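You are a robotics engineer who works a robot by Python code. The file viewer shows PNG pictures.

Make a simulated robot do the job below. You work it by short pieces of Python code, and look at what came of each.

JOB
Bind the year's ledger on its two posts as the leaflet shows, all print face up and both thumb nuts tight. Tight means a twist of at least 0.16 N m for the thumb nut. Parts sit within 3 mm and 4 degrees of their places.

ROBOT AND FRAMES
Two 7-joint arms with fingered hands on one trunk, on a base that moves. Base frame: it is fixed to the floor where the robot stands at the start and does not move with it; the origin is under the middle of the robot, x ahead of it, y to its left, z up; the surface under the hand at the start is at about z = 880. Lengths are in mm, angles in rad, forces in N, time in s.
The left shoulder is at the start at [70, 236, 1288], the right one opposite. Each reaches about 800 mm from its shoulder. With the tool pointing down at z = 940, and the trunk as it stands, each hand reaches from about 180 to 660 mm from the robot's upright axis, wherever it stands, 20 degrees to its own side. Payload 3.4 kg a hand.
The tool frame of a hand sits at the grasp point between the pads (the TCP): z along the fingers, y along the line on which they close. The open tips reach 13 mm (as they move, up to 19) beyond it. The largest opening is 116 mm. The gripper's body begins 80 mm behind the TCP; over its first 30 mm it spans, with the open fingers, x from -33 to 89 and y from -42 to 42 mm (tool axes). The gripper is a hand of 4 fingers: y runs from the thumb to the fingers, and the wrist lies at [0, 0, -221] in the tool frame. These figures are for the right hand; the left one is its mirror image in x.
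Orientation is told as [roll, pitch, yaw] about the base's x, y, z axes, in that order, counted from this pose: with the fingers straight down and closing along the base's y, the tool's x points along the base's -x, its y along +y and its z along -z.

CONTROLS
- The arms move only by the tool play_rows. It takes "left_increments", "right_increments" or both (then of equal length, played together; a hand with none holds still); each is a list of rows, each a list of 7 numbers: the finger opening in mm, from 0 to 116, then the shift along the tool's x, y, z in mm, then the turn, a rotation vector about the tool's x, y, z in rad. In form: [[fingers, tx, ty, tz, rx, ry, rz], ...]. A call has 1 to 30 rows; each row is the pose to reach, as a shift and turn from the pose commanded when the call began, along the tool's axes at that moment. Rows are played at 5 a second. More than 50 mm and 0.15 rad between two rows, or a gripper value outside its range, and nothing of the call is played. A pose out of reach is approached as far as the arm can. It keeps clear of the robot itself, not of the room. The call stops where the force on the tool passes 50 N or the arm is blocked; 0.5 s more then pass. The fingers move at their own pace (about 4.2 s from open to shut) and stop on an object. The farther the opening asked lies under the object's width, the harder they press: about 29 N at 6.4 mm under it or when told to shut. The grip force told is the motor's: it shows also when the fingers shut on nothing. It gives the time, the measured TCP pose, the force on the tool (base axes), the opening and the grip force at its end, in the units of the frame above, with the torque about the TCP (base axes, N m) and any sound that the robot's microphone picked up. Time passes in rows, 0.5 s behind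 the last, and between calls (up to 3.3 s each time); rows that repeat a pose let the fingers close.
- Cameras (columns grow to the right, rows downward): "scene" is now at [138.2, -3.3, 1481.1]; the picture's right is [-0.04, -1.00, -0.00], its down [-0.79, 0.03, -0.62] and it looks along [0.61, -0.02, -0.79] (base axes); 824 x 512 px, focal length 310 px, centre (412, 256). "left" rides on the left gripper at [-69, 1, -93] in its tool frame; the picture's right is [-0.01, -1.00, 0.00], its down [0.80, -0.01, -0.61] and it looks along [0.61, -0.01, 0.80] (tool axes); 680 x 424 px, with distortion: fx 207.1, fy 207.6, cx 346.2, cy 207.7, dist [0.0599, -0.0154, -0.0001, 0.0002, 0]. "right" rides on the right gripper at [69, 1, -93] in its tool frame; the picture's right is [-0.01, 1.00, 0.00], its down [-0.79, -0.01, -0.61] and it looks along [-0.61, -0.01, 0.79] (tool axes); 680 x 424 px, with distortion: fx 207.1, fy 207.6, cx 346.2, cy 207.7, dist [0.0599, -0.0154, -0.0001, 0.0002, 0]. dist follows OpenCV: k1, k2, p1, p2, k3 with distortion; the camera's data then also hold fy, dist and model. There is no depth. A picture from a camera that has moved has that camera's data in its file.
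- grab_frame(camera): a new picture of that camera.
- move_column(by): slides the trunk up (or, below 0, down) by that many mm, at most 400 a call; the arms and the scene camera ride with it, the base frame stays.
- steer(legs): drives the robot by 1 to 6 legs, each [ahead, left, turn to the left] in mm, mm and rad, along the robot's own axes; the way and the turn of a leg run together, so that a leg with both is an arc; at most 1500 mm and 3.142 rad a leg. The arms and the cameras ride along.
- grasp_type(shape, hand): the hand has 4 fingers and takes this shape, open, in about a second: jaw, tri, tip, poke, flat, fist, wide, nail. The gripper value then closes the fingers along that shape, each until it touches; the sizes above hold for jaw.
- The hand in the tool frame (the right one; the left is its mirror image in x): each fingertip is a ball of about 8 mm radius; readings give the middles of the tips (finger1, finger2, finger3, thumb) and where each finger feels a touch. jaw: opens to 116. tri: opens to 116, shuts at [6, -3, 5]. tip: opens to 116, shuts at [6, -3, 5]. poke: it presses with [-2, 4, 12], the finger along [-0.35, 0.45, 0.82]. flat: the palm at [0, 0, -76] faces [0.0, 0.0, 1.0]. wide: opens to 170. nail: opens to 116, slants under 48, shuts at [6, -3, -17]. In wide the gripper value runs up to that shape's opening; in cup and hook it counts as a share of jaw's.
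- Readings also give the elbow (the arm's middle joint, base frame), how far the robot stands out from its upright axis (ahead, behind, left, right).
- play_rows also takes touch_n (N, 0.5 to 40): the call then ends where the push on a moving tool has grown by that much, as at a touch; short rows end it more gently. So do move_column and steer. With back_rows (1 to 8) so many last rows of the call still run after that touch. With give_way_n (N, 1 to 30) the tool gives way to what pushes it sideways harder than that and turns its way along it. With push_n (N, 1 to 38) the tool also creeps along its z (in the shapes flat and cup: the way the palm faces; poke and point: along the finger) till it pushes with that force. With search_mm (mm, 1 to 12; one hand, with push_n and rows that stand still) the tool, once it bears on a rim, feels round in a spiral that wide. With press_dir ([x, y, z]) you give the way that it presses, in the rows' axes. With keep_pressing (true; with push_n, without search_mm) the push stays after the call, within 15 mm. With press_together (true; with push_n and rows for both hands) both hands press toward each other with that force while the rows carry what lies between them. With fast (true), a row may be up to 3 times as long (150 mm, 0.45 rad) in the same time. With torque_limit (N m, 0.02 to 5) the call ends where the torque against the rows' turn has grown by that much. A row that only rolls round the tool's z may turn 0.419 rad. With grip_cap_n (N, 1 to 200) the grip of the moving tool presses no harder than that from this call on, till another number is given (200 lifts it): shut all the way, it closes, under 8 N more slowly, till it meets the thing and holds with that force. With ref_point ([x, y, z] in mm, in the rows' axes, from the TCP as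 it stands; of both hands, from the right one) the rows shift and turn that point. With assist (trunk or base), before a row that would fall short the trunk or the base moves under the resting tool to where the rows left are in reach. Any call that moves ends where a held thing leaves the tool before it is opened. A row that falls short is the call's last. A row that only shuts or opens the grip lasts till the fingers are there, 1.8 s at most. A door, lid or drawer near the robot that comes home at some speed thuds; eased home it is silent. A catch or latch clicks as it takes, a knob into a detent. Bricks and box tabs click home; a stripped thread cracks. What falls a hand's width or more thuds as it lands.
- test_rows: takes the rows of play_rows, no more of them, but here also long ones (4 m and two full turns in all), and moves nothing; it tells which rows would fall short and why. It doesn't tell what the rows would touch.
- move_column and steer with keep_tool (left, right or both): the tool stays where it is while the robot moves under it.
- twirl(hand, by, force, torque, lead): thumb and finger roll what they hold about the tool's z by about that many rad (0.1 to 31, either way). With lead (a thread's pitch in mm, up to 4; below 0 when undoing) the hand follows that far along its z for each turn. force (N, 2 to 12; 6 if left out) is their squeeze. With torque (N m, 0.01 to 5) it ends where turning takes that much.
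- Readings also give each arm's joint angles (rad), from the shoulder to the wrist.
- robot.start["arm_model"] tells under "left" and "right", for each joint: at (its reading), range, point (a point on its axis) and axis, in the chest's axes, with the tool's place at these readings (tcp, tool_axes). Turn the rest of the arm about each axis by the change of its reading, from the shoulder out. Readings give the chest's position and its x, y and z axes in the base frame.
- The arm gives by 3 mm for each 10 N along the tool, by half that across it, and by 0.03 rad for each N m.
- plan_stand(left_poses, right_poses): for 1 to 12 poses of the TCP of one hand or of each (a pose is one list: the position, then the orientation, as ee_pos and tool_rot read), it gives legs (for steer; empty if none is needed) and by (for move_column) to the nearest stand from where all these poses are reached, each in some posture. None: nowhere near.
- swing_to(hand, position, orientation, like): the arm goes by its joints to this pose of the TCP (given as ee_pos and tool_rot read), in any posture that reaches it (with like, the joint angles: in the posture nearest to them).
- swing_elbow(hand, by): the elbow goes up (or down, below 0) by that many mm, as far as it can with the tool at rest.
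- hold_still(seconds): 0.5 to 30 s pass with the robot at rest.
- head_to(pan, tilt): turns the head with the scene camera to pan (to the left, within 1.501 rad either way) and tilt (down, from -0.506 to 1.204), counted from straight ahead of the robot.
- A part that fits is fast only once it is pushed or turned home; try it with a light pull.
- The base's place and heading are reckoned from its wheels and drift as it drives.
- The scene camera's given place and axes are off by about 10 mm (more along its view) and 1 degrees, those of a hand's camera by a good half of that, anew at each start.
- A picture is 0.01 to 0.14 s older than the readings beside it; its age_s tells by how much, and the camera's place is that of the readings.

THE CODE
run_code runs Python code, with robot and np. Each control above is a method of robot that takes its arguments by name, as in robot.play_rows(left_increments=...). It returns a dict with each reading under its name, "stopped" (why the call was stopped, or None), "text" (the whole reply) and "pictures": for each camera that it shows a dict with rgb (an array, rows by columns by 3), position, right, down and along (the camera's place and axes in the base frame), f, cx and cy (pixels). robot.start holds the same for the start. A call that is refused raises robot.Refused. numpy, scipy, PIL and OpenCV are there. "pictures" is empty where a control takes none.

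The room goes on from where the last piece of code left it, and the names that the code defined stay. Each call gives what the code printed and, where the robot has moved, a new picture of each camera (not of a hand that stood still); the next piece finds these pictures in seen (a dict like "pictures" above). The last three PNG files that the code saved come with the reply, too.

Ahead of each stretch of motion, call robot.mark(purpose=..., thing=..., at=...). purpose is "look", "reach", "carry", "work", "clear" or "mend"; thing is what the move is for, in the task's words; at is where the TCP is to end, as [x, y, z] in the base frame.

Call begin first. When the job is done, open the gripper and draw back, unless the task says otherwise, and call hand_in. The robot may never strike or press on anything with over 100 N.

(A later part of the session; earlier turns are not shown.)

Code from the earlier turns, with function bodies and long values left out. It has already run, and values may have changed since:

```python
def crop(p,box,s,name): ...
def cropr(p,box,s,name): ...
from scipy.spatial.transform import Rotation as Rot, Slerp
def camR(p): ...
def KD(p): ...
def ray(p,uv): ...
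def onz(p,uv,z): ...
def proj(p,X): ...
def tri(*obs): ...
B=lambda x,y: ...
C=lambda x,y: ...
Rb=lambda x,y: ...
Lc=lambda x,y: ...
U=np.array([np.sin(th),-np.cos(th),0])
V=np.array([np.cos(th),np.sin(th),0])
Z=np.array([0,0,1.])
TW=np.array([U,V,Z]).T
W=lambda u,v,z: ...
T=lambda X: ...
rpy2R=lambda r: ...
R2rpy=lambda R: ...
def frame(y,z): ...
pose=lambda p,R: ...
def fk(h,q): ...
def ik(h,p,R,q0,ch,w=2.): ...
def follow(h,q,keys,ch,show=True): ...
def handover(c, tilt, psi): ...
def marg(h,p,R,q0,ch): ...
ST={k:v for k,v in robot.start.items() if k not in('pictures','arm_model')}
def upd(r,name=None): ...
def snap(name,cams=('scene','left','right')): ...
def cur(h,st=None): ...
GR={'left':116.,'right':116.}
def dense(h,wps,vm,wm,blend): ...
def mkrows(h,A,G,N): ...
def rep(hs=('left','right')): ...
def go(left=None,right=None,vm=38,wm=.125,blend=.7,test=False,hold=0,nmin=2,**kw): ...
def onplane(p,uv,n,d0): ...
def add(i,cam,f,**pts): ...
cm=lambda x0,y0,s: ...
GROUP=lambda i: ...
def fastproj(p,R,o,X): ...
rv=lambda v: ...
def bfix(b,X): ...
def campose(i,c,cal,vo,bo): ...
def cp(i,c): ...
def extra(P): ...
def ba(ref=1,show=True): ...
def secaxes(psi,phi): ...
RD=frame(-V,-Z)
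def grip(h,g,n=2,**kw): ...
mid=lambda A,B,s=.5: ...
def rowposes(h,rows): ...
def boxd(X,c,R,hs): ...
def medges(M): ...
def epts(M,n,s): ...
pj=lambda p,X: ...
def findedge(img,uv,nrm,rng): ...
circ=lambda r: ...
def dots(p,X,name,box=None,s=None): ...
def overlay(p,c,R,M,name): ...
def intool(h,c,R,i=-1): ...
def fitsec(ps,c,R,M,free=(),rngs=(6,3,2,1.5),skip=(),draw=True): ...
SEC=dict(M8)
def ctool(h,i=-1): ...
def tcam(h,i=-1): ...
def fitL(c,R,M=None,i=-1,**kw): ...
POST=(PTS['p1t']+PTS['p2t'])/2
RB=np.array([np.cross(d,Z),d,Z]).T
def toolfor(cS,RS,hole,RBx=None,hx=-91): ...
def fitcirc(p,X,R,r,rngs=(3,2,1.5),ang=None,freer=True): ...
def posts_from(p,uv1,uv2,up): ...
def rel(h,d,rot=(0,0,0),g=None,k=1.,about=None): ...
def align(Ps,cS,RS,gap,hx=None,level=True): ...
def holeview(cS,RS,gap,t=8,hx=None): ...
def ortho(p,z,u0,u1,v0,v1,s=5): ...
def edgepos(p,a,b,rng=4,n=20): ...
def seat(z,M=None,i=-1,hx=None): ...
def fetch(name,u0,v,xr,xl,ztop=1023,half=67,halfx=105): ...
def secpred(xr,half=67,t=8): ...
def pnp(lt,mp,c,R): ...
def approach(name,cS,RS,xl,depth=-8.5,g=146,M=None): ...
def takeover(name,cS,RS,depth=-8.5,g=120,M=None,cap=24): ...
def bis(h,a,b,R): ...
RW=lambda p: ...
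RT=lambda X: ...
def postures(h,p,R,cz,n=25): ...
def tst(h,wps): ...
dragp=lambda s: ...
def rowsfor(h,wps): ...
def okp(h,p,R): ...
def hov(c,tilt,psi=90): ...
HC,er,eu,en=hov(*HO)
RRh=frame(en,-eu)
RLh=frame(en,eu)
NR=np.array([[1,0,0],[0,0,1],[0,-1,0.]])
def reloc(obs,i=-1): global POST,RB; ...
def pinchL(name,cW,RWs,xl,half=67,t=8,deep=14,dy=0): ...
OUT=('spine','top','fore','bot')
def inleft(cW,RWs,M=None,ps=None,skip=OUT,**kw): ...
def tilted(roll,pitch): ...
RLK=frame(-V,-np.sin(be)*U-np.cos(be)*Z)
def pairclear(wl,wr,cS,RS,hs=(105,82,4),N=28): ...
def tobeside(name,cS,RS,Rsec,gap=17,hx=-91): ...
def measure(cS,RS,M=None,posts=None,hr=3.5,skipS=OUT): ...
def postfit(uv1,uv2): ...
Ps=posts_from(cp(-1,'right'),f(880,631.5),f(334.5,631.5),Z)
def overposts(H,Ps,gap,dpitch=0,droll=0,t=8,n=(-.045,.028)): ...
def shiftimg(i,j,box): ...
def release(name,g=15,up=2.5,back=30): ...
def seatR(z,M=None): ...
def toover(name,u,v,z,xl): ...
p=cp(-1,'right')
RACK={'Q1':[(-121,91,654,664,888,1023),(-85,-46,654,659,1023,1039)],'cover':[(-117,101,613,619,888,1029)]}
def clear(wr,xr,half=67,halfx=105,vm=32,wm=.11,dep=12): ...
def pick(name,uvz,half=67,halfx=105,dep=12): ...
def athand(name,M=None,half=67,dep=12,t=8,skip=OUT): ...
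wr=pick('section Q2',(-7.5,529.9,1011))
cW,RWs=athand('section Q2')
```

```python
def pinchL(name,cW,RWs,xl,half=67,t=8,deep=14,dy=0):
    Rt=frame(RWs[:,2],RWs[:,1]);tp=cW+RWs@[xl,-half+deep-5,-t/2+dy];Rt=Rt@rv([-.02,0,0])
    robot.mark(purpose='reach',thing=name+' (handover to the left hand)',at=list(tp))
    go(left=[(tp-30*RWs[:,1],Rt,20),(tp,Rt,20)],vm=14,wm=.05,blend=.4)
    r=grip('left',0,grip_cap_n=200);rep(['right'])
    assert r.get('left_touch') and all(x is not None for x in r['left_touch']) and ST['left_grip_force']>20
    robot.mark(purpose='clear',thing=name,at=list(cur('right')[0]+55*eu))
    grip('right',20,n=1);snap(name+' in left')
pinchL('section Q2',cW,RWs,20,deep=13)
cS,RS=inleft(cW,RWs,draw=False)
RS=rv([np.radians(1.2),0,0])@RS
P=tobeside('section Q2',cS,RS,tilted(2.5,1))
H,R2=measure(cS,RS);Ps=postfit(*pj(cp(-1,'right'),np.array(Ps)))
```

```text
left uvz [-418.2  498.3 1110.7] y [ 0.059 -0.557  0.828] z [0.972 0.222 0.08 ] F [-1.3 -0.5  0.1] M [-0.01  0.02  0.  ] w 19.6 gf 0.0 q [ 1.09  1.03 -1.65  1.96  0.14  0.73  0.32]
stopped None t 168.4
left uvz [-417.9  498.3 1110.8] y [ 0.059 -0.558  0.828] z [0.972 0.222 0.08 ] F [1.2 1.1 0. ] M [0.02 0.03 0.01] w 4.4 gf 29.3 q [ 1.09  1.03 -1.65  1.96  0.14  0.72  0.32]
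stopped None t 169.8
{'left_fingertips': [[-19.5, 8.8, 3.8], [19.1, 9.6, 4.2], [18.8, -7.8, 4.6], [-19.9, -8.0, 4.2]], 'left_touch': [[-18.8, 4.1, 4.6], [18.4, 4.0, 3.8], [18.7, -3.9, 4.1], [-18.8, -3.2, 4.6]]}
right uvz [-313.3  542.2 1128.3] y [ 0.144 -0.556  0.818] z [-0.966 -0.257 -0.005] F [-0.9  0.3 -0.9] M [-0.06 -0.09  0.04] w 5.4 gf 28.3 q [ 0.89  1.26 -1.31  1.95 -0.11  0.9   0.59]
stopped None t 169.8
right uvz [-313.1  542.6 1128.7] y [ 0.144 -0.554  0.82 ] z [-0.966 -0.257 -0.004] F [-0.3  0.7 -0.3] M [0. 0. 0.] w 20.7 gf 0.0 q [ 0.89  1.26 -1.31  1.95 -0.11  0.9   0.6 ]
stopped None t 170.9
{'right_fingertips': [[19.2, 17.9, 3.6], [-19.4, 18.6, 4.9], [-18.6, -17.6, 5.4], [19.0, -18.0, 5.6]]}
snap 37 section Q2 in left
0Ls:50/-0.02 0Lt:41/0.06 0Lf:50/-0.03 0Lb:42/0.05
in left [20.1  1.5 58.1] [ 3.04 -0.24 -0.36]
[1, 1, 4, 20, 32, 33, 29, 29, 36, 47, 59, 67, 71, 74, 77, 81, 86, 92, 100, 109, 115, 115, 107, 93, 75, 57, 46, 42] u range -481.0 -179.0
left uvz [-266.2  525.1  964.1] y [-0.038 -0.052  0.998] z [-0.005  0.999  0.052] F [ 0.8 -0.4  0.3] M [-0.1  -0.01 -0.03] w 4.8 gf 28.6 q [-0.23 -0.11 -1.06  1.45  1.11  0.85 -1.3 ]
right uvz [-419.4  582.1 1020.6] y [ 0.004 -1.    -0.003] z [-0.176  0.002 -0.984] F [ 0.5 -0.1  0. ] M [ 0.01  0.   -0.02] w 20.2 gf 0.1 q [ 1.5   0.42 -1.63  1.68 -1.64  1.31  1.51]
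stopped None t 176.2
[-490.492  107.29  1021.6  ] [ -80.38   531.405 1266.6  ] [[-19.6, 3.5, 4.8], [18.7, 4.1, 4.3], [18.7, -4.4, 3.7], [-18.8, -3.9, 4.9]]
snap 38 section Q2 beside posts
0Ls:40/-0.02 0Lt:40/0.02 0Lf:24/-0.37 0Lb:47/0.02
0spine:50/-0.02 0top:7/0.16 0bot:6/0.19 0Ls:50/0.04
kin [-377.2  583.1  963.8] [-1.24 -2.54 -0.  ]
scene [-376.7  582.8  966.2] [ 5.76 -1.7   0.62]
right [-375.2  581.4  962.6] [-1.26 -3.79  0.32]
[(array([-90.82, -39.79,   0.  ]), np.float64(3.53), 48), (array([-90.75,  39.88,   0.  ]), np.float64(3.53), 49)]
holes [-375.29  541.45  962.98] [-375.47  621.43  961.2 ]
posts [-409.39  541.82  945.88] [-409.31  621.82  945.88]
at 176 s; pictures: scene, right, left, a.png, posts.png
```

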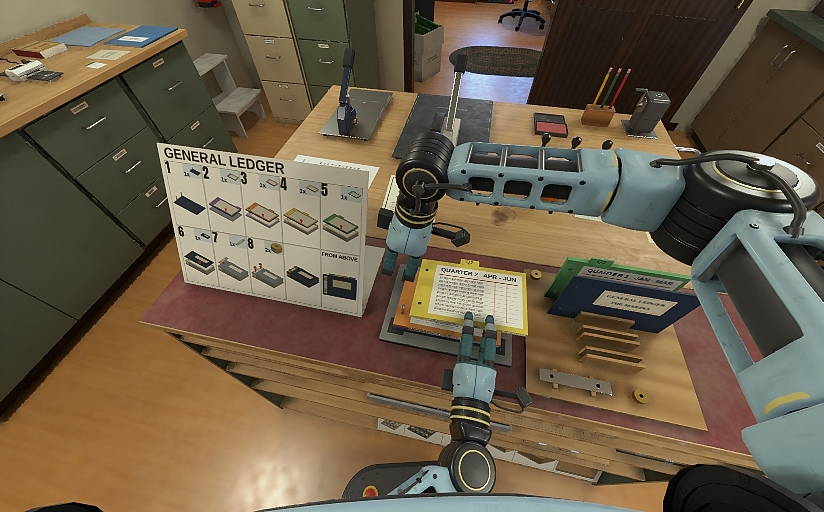

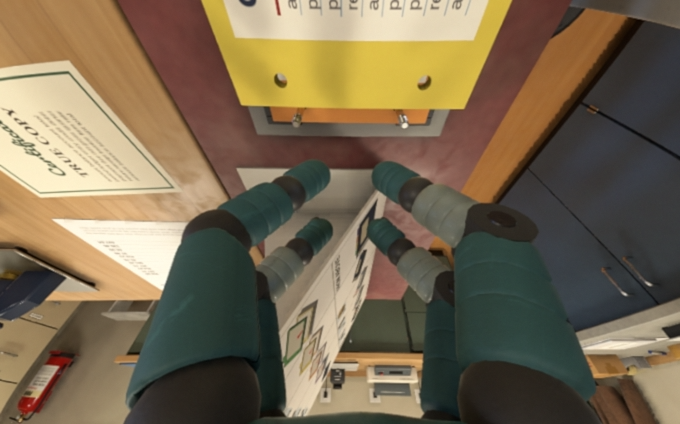

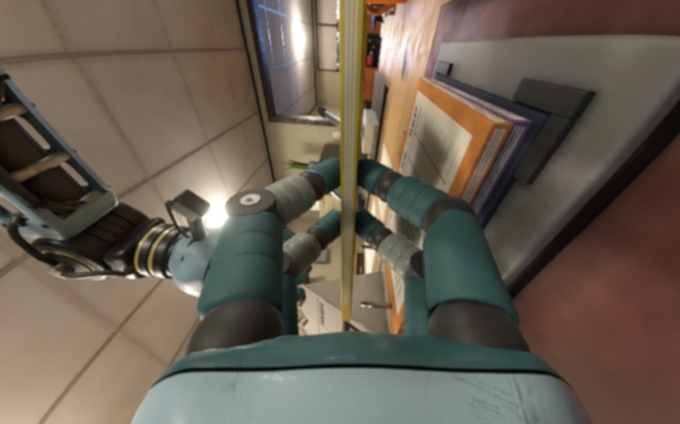

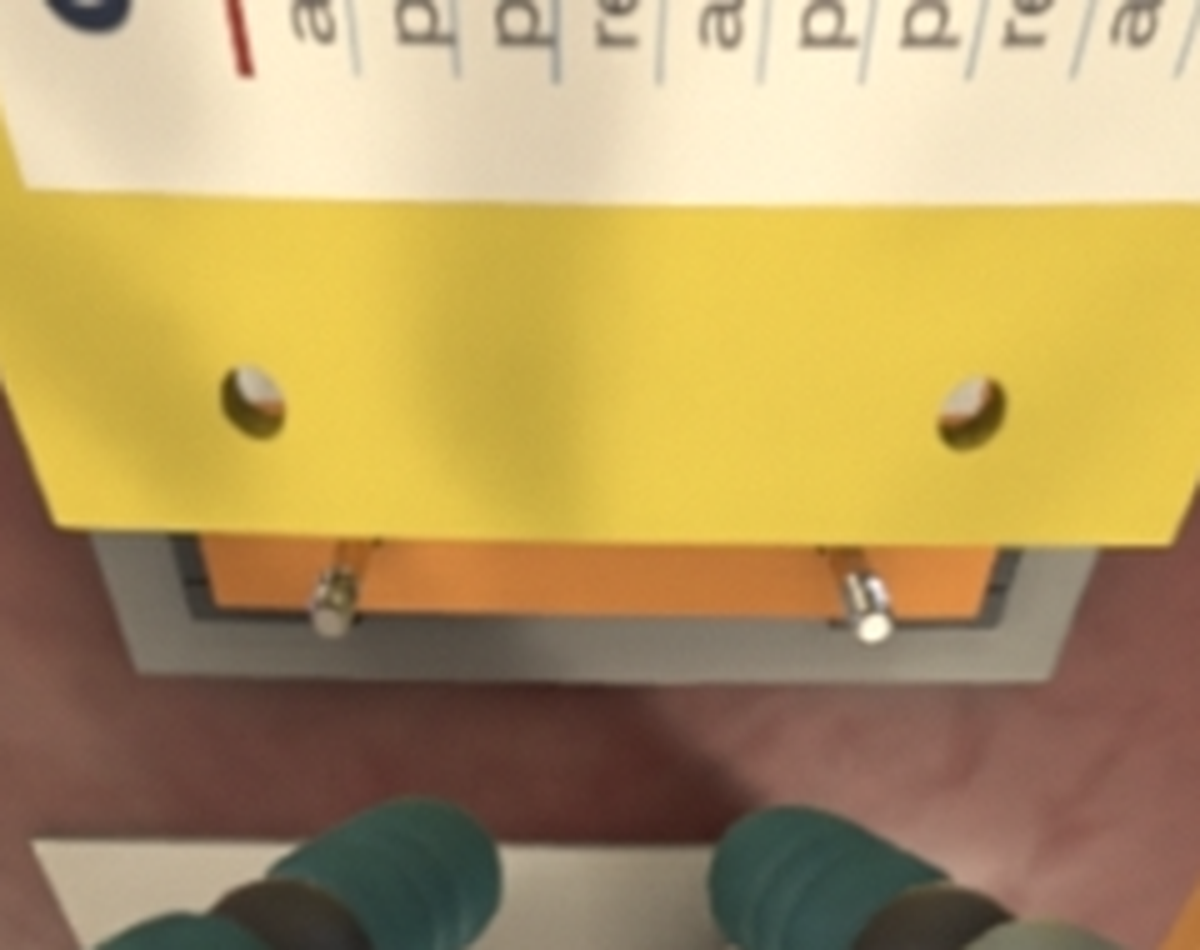

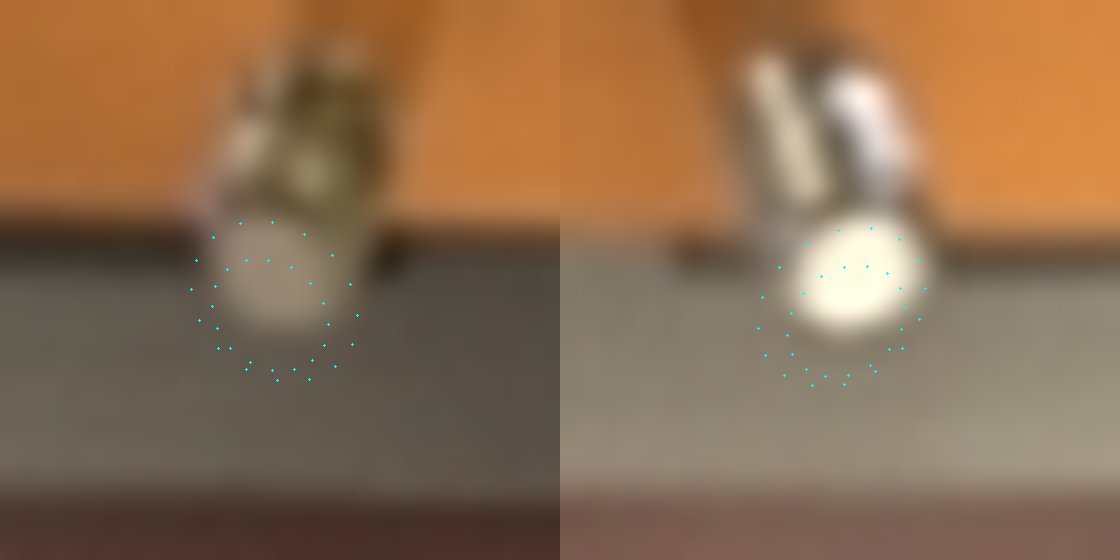

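```python
def measure(cS,RS,M=None,hr=3.5,init=None):
    M=M or SEC;rr=cp(-1,'right');p,R=cur('left');c1,R1=init or (p+R@cS,R@RS)
    c2,R2,_=fitsec([rr],c1,R1,M,rngs=(7,4,2,1.5),skip=('fore','Lf'),draw=False)
    for n,c,Q in(('kin',c1,R1),('right',c2,R2)):print(n,T(c+Q@[M['hx'],0,0]).round(1),np.degrees(Rot.from_matrix(RB.T@Q).as_rotvec()).round(2))
    Hs=[fitcirc(rr,c2+R2@[M['hx'],y,0],R2,hr,rngs=(2,1.5,1.2)) for y in(-40,40)];print([(((X-c2)@R2).round(2),round(float(r_),2),n) for X,r_,n in Hs])
    H=posts_from(rr,*pj(rr,np.array([h[0] for h in Hs])),R2[:,2]);print('holes',T(H[0]).round(2),T(H[1]).round(2))
    return H,R2
def thread(name,H,puv,cS,RS,M=None,t=8,below=4,n=(-.045,.025),dpitch=0,hr=3.5):
    Ps=posts_from(cp(-1,'right'),*puv,Z);print('posts',T(Ps[0]),T(Ps[1]))
    d,rot,hm=overposts(H,Ps,t+3.5,dpitch=dpitch,t=t,n=n);w=[rel('left',d,rot,about=hm)]
    robot.mark(purpose='carry',thing=name,at=list(w[-1][0]-(t+3.5+below)*Z))
    go(left=w,vm=8,touch_n=3);assert ST['stopped'] is None
    snap(name+' over posts');H,R2=measure(cS,RS,M,hr);sh=shiftimg(-2,-1,(20,80,170,210));print('image shift',sh)
    Ps=posts_from(cp(-1,'right'),*(np.array(puv)+sh),Z);d,rot,hm=overposts(H,Ps,-below,t=t,n=n)
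    assert abs(d[:2]).max()<2.5 and abs(rot[2])<.02
    go(left=[rel('left',(d[0],d[1],-1),rot,about=hm,k=.4),rel('left',d,rot,about=hm)],vm=2.5,touch_n=3,blend=.3)
    P=snap(name+' threaded');crop(P['right'],(230,40,470,190),5,'a.png');crop(P['left'],(320,140,560,345),4,'b.png');return Ps
puv=pj(cp(-1,'right'),np.array(Ps))+np.array([[12,-50],[8,-46]])/20
Ps=thread('section Q2',H,puv,cS,RS)
```

```text
posts [-408.045  541.491  944.799] [-408.111  621.491  944.799]
shift [-32.88   0.15  -5.79] yaw deg -0.08
left uvz [-297.9  524.4  958.5] y [-0.038 -0.052  0.998] z [-0.003  0.999  0.052] F [-0.6  1.3 -0.3] M [-0.08 -0.06 -0.01] w 4.8 gf 29.2 q [-0.25 -0.02 -1.03  1.53  1.13  0.81 -1.28]
stopped None t 178.4
snap 39 section Q2 over posts
0spine:50/-0.05 0top:6/0.65 0bot:18/0.14 0Ls:50/0.04 0Lt:8/-0.29 0Lb:14/-0.09
kin [-408.8  582.6  958.2] [-1.24 -2.54 -0.11]
right [-408.3  581.4  957. ] [-2.   -2.77  0.64]
[(array([-90.77, -39.88,  -0.  ]), 3.31, 47), (array([-90.74,  39.99,  -0.  ]), 3.4, 49)]
holes [-408.05  541.43  958.16] [-408.72  621.38  955.35]
image shift [ 0.143 -0.394]
shift [  0.17   0.12 -15.95] yaw deg -0.42
left uvz [-299.4  524.2  943.4] y [-0.039 -0.05   0.998] z [0.004 0.999 0.05 ] F [0.8 0.2 0.5] M [-0.13  0.02 -0.02] w 4.8 gf 28.9 q [-0.23 -0.01 -1.03  1.48  1.12  0.83 -1.22]
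stopped None t 180.8
snap 40 section Q2 threaded
at 181 s; pictures: scene, left, a.png, b.png
```

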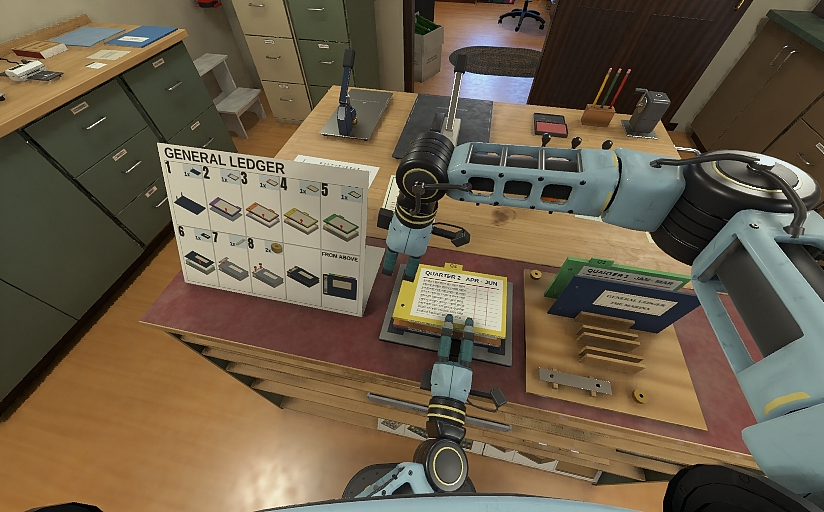

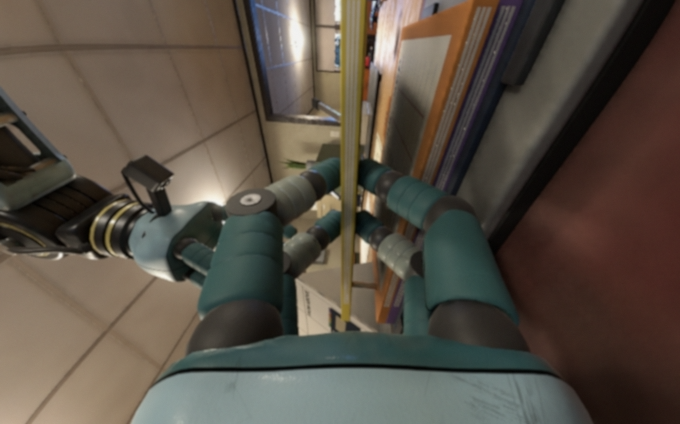

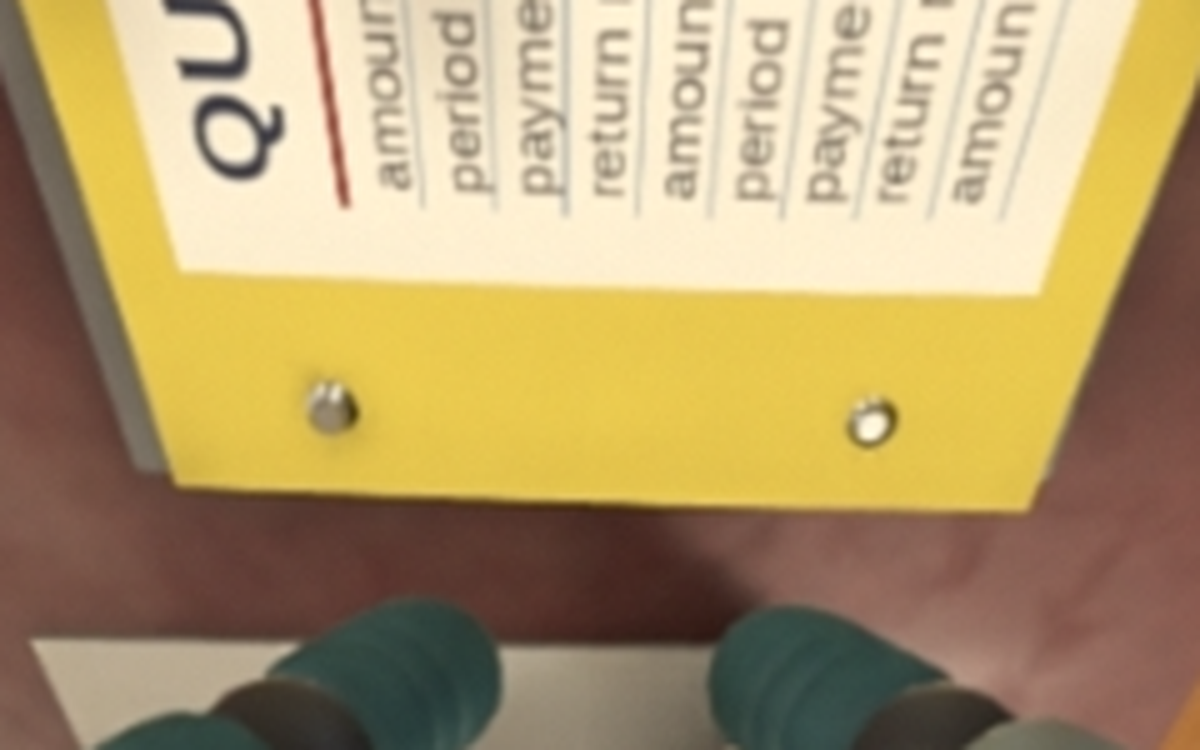

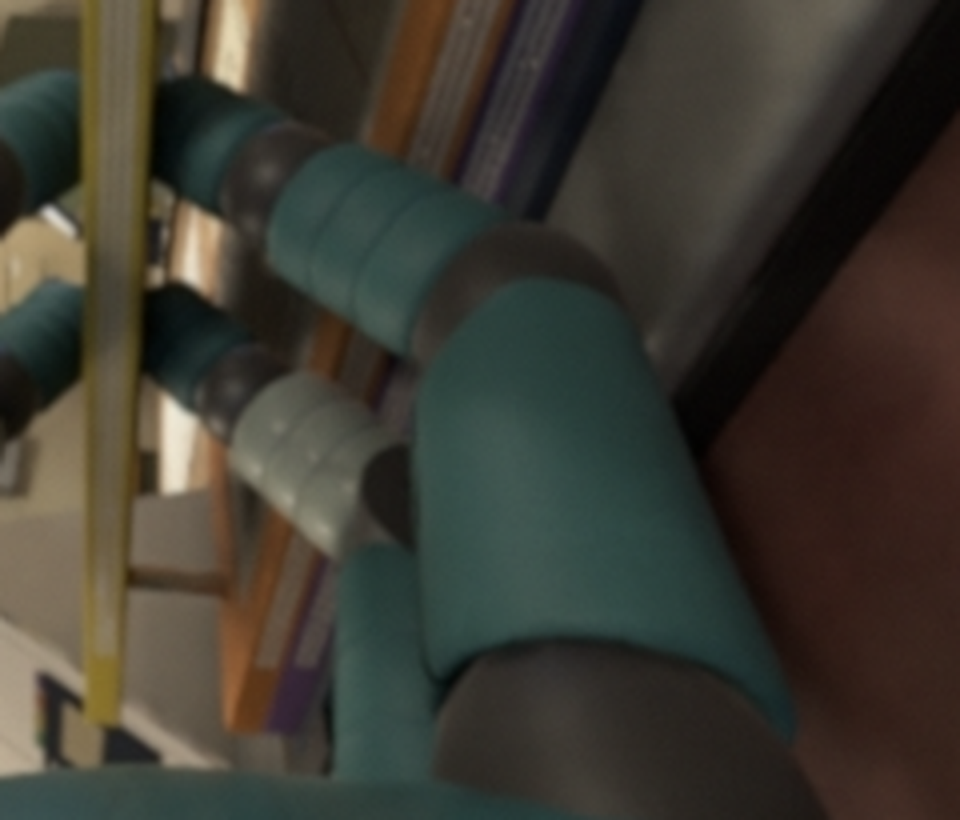

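```python
release('section Q2',up=1.5);seatR(920)
```

```text
left uvz [-299.1  493.7  943.8] y [-0.039 -0.052  0.998] z [0.005 0.999 0.052] F [ 0.5 -0.7 -0.2] M [ 0.03 -0.    0.01] w 14.7 gf 0.1 q [-0.29  0.03 -1.06  1.53  1.08  0.87 -1.22]
stopped None t 183.8
[]
snap 41 section Q2 released
0spine:3/0.37 0top:12/0.06 0Ls:23/0.03 0Lt:2/0.57 0Lb:7/-0.03
right holes at [-405.6  583.4  916.3] rot deg [-7.03  4.62 -1.14]
0Ls:47/-0.02 0Lt:16/0.03 0Lf:49/-0.01 0Lb:42/0.01
scene holes at [-408.9  572.7  950. ] rot deg [-5.97  5.92 -0.74]
at 184 s; pictures: scene, left, a.png, b.png
```

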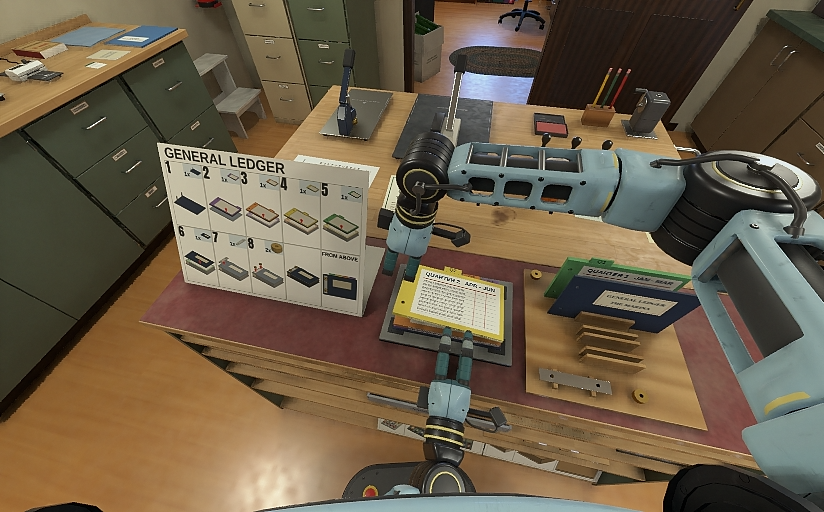

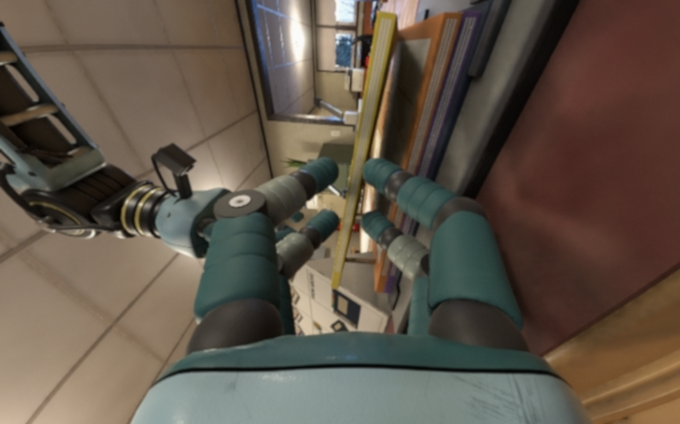

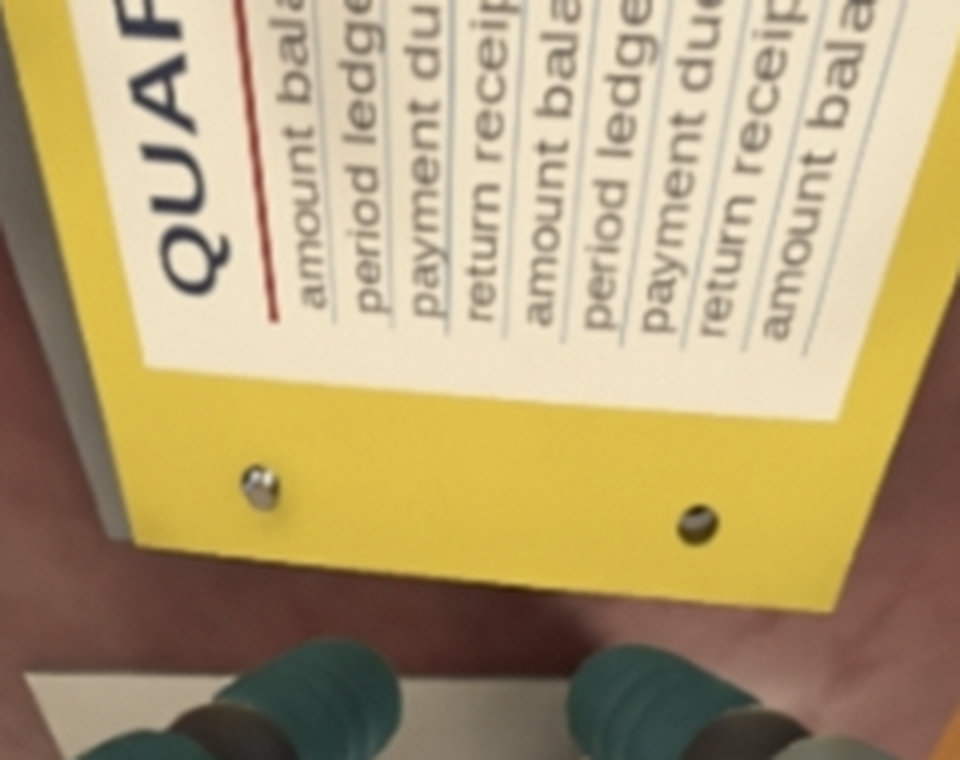

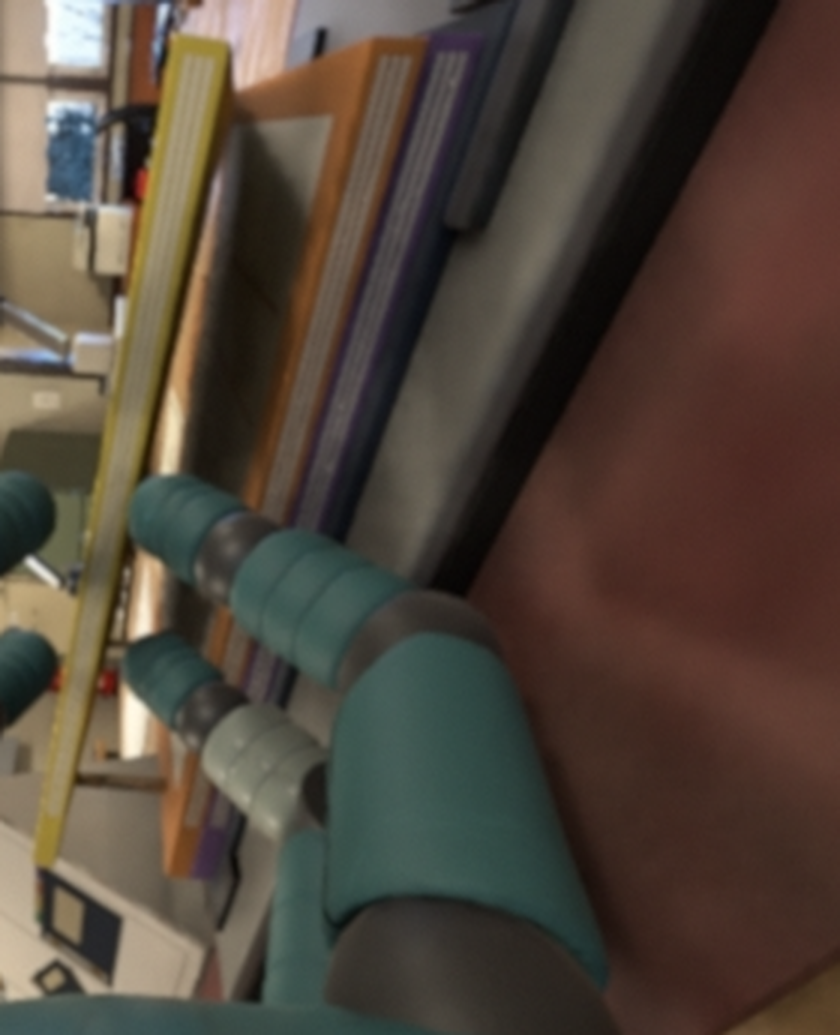

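```python
P=snap('Q2 stuck');rr=cp(-1,'right');f=cm(230,0,4)
c,R=pnp(rr,[((-105,67),f(133,545)),((-105,-67),f(834,611)),((-73,57.5),f(145,366)),((-73,-57.5),f(838,420)),((-90.75,-40),f(698,524))],POST+91*U-10*Z,tilted(-6,6))
H,R2=measure(cS,RS,init=(c,R));print(shiftimg(-2,-1,(20,80,170,210)),shiftimg(38,-1,(20,80,170,210)))
print([T(x) for x in posts_from(rr,*(np.array(puv)+shiftimg(38,-1,(20,80,170,210))),Z)])
crop(P['right'],(260,90,450,170),7,'a.png');crop(P['left'],(320,220,400,300),10,'b.png')
```

```text
snap 42 Q2 stuck
pnp 0.63
0spine:50/-0.05 0top:17/0.17 0bot:9/0.42 0Ls:50/0.02 0Lt:12/-0.11 0Lb:7/-0.37
kin [-406.7  582.5  948. ] [-7.69  6.25 -1.01]
right [-407.4  582.4  947.3] [-7.52  4.9  -1.04]
[(array([-90.78, -39.84,  -0.  ]), 3.51, 49), (array([-91.46,  40.16,  -0.  ]), 3.8, 35)]
holes [-407.99  542.9   952.58] [-407.55  622.21  942.11]
[ 0.002 -0.001] [-0.115  0.027]
[array([-407.701,  541.331,  944.634]), array([-407.787,  621.33 ,  944.634])]
at 184 s; pictures: a.png, b.png
```

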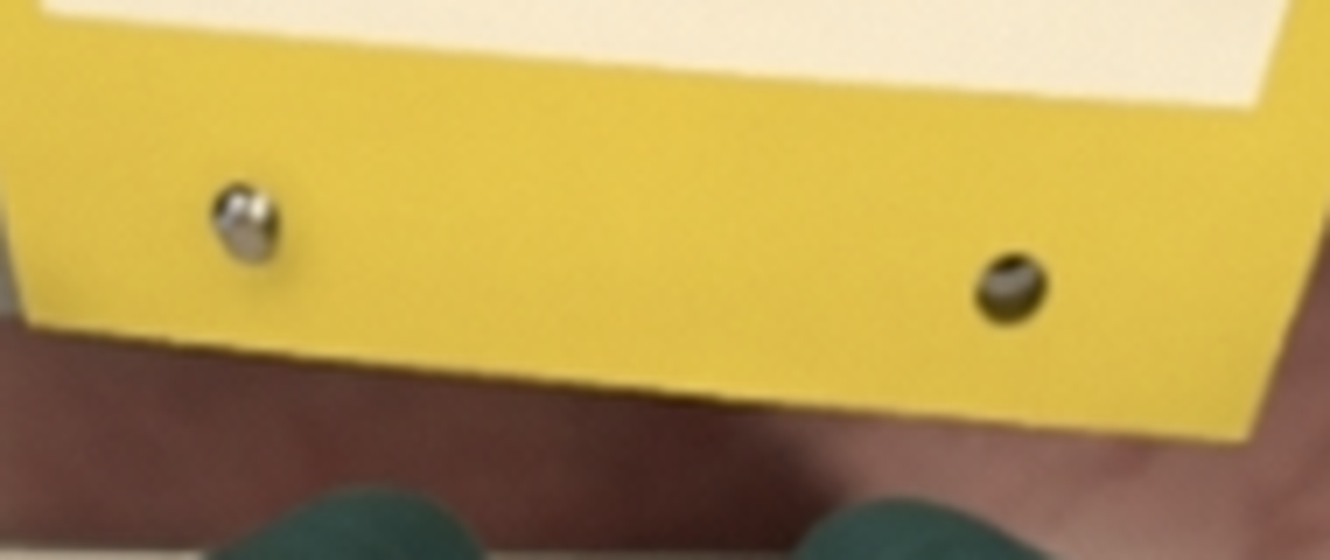

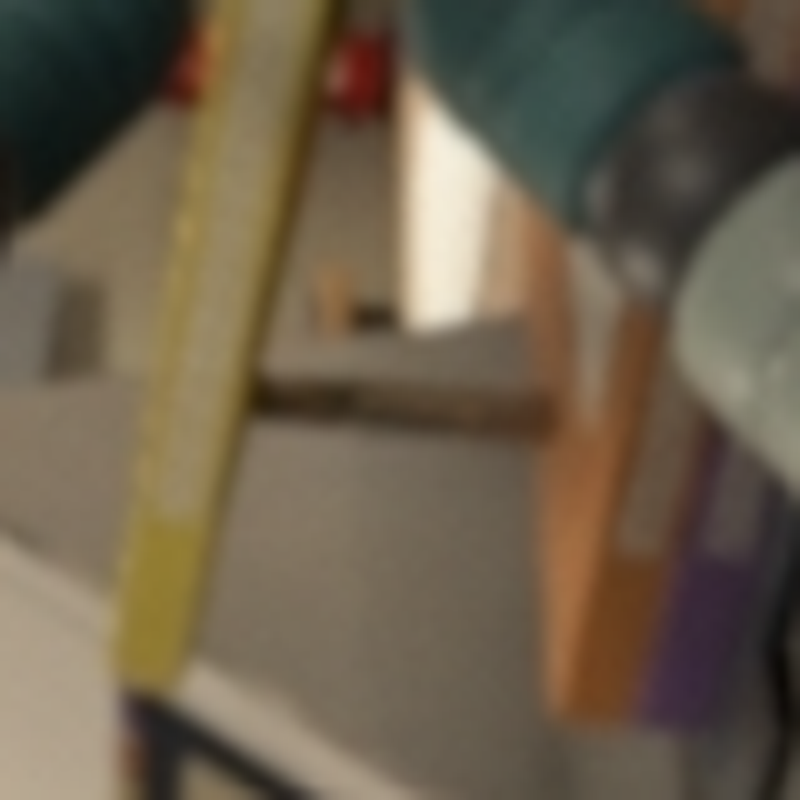

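```python
def presspose(z,u=-413,v=578.5):
    return W(u,v,z+8)-RLK@[19,0,4.5]
robot.mark(purpose='work',thing='section Q2 (press home)',at=list(presspose(920)))
r=go(right=[(presspose(960),RLK,4)],vm=14)
r=go(right=[(presspose(936),RLK,4)],vm=2.5,touch_n=7)
P=snap('Q2 pressed');crop(P['left'],(320,0,600,345),3,'b.png')
```

```text
right uvz [-431.4  579.1  977.9] y [-0.002 -1.     0.002] z [-0.175 -0.002 -0.985] F [ 0.7  0.1 -0.2] M [0.01 0.02 0.03] w 3.8 gf 0.0 q [ 1.45  0.37 -1.7   1.61 -1.68  1.23  1.52]
stopped None t 185.4
right uvz [-430.9  578.8  950.7] y [-0.002 -1.     0.002] z [-0.175 -0.002 -0.985] F [ 0.5 -0.4  0.4] M [-0.04 -0.02  0.02] w 3.8 gf 0.0 q [ 1.4   0.35 -1.73  1.58 -1.72  1.18  1.51]
stopped None t 188.4
snap 43 Q2 pressed
at 188 s; pictures: scene, right, b.png
```

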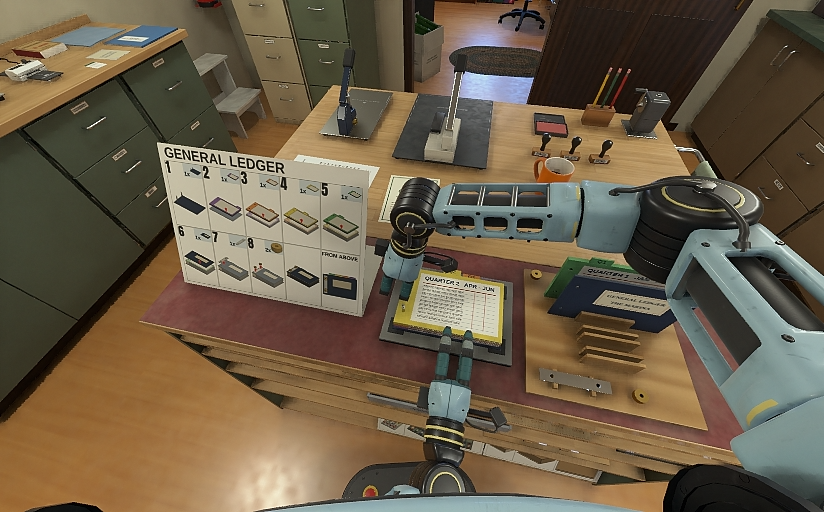

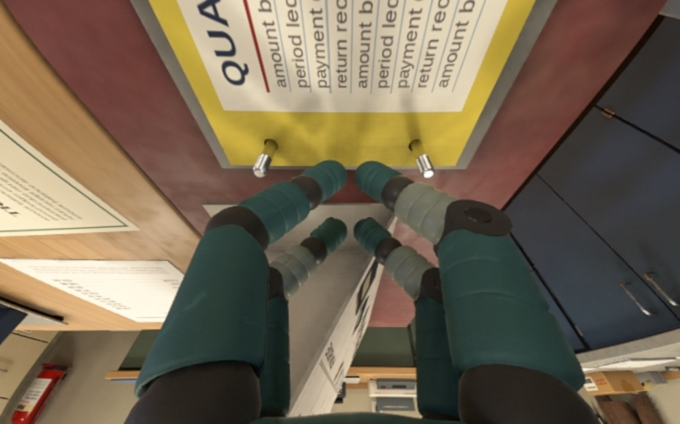

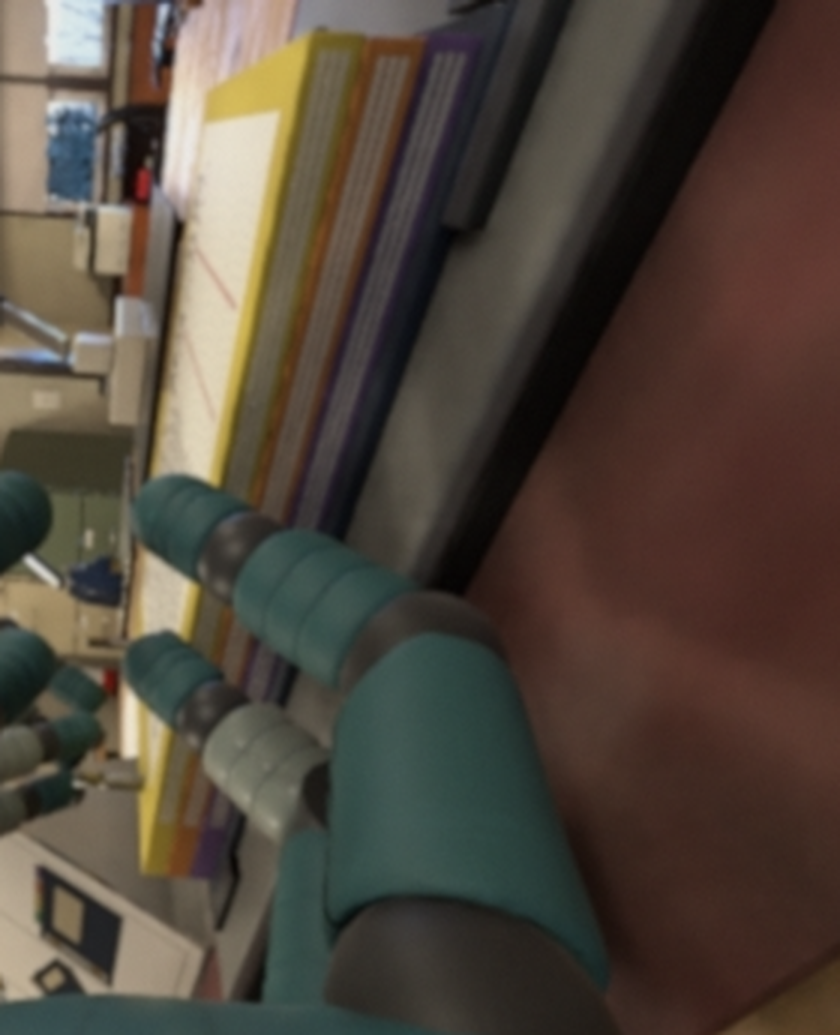

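```python
seatR(920)
def toover(name,u,v,z,xl):
    tp=W(u,v,z);p0,R0_=cur('left');pr=cur('right')[0]
    wl=[(p0-10*V,None,24,.045),(HC+xl*er-112*eu,RLh,24)];wr=[rel('right',(2,0,35),g=GR['right']),(W(-330,600,1070),RD,20),(W(-150,v,1095),RD,20),(tp+60*Z,RD,20),(tp+38*Z,RD,20,.5)]
    robot.mark(purpose='reach',thing=name,at=list(tp))
    go(left=wl,right=wr,test=True);go(left=wl,right=wr);print(T(ST['right_elbow']));snap('over '+name)
toover('section Q1',-15,659,1015,35)
p=cp(-1,'right');print(T(ctool('right')[0]))
print('v',[edgepos(p,(a,v,1023),(b,v,1023)) for a,b in[(-30,10),(25,60)] for v in(655,663)],'u',edgepos(p,(-120,659,1023),(-120,662,1023),5))
print('cover v',[edgepos(p,(a,v,1029),(b,v,1029),3) for a,b in[(20,60)] for v in(614.3,618.3)])
```

```text
0spine:18/-0.30 0top:9/0.34 0bot:16/0.13 0Ls:50/0.05 0Lt:6/-0.33 0Lb:11/-0.11
right holes at [-408.4  581.7  919. ] rot deg [-0.29 -0.44  0.19]
0Ls:50/0.00 0Lt:50/-0.01 0Lf:50/-0.00 0Lb:42/-0.03
scene holes at [-409.4  582.   919.3] rot deg [ 0.19 -0.06 -0.1 ]
20 rows; every row is in reach
left fingertips at the last pose, as now bent (base frame): [[549.0, 330.0, 1111.0], [580.0, 330.0, 1133.0], [597.0, 331.0, 1109.0], [566.0, 331.0, 1087.0]]
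right fingertips at the last pose, as now bent (base frame): [[628.0, -164.0, 1051.0], [637.0, -127.0, 1050.0], [657.0, -132.0, 1051.0], [647.0, -169.0, 1050.0]]
left uvz [-466.6  471.1 1110. ] y [ 0.147 -0.555  0.818] z [0.966 0.259 0.002] F [-0.3 -0.1  0.8] M [-0.03  0.04  0.  ] w 25.0 gf 0.0 q [ 1.07  1.25 -1.62  2.05  0.03  0.77  0.39]
right uvz [ -14.9  658.2 1053.5] y [ 0.005 -1.    -0.001] z [ 0.004  0.001 -1.   ] F [ 0.1 -0.6  0.1] M [0.01 0.02 0.01] w 19.8 gf 0.1 q [ 1.59  1.42 -1.62  1.8  -1.58  1.53  0.64]
stopped None t 192.9
[ 140.221  396.013 1286.3  ]
snap 44 over section Q1
[ -15.09   658.245 1054.903]
v [654.72, 662.67, 654.56, 662.85] u -121.7
cover v [613.36, 617.22]
at 193 s; pictures: scene, right, left
```

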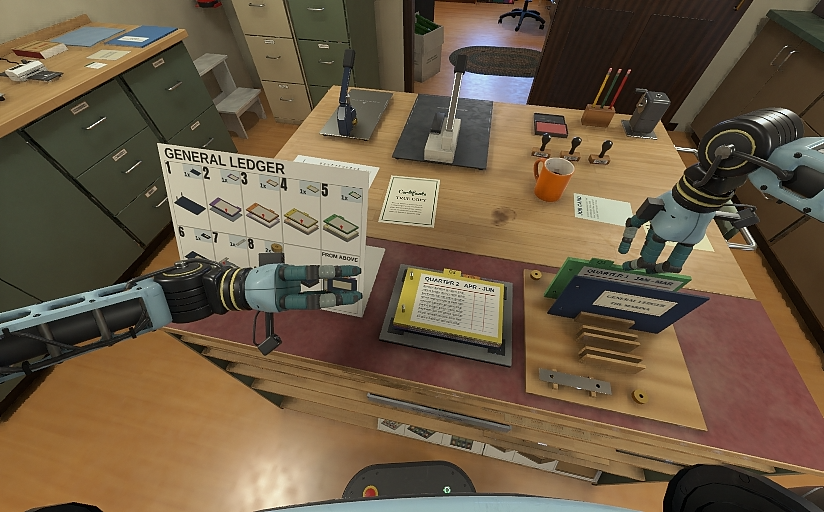

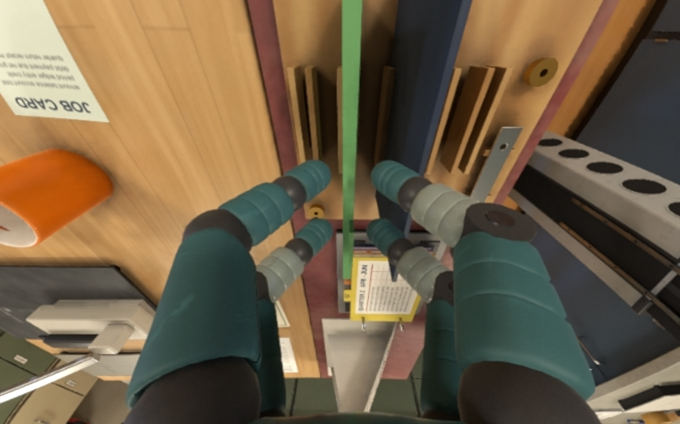

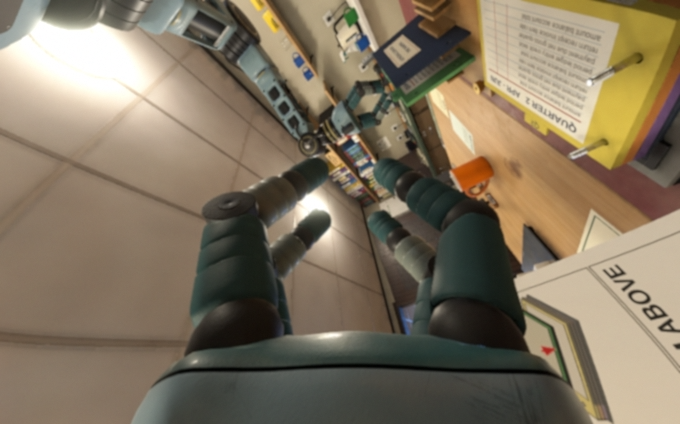

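```python
del RACK['Q1']
wr=pick('section Q1',(-16,658.7,1014),dep=9)
r=go(right=wr,vm=32,wm=.11);cW,RWs=athand('section Q1',dep=9)
```

```text
right uvz [ -15.6  659.2 1014. ] y [ 0.005 -1.    -0.001] z [ 0.004  0.001 -1.   ] F [ 0.7  0.5 -0.1] M [-0.02  0.01  0.02] w 19.8 gf 0.0 q [ 1.51  1.4  -1.66  1.78 -1.62  1.42  0.64]
stopped None t 194.5
right uvz [ -15.6  659.3 1013.5] y [ 0.005 -1.    -0.001] z [ 0.004  0.001 -1.   ] F [0.4 0.  0.2] M [-0.01  0.04  0.03] w 4.0 gf 29.2 q [ 1.51  1.4  -1.66  1.78 -1.62  1.42  0.64]
stopped None t 196.5
{'right_fingertips': [[19.3, 9.2, 3.5], [-18.5, 8.6, 4.3], [-18.6, -7.8, 3.8], [19.0, -8.0, 3.7]], 'right_touch': [[18.9, 5.0, 3.8], [-19.0, 3.2, 4.6], [-19.1, -4.3, 4.1], [19.0, -2.4, 4.3]]}
[0.017 0.056 0.14 ]
{'left': 36, 'cover': 23}
28 rows; every row is in reach
right fingertips at the last pose, as now bent (base frame): [[584.0, 169.0, 1126.0], [615.0, 170.0, 1148.0], [625.0, 170.0, 1134.0], [594.0, 170.0, 1113.0]]
right uvz [-311.7  544.9 1130.5] y [ 0.149 -0.554  0.819] z [-0.966 -0.258  0.001] F [-1.3 -0.2 -2. ] M [ 0.02 -0.07 -0.01] w 4.3 gf 28.8 q [ 1.17  1.27 -1.62  1.94  0.01  0.9   0.5 ]
stopped None t 203.0
snap 45 section Q1 at handover
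0Ls:50/-0.04 0Lt:44/0.06 0Lf:50/-0.03 0Lb:50/0.07
right face centre in tool [ 0.49  2.87 56.31] rot deg [ 3.32 -0.01  0.49]
at 203 s; pictures: scene, right, fit0.png, a.png
```

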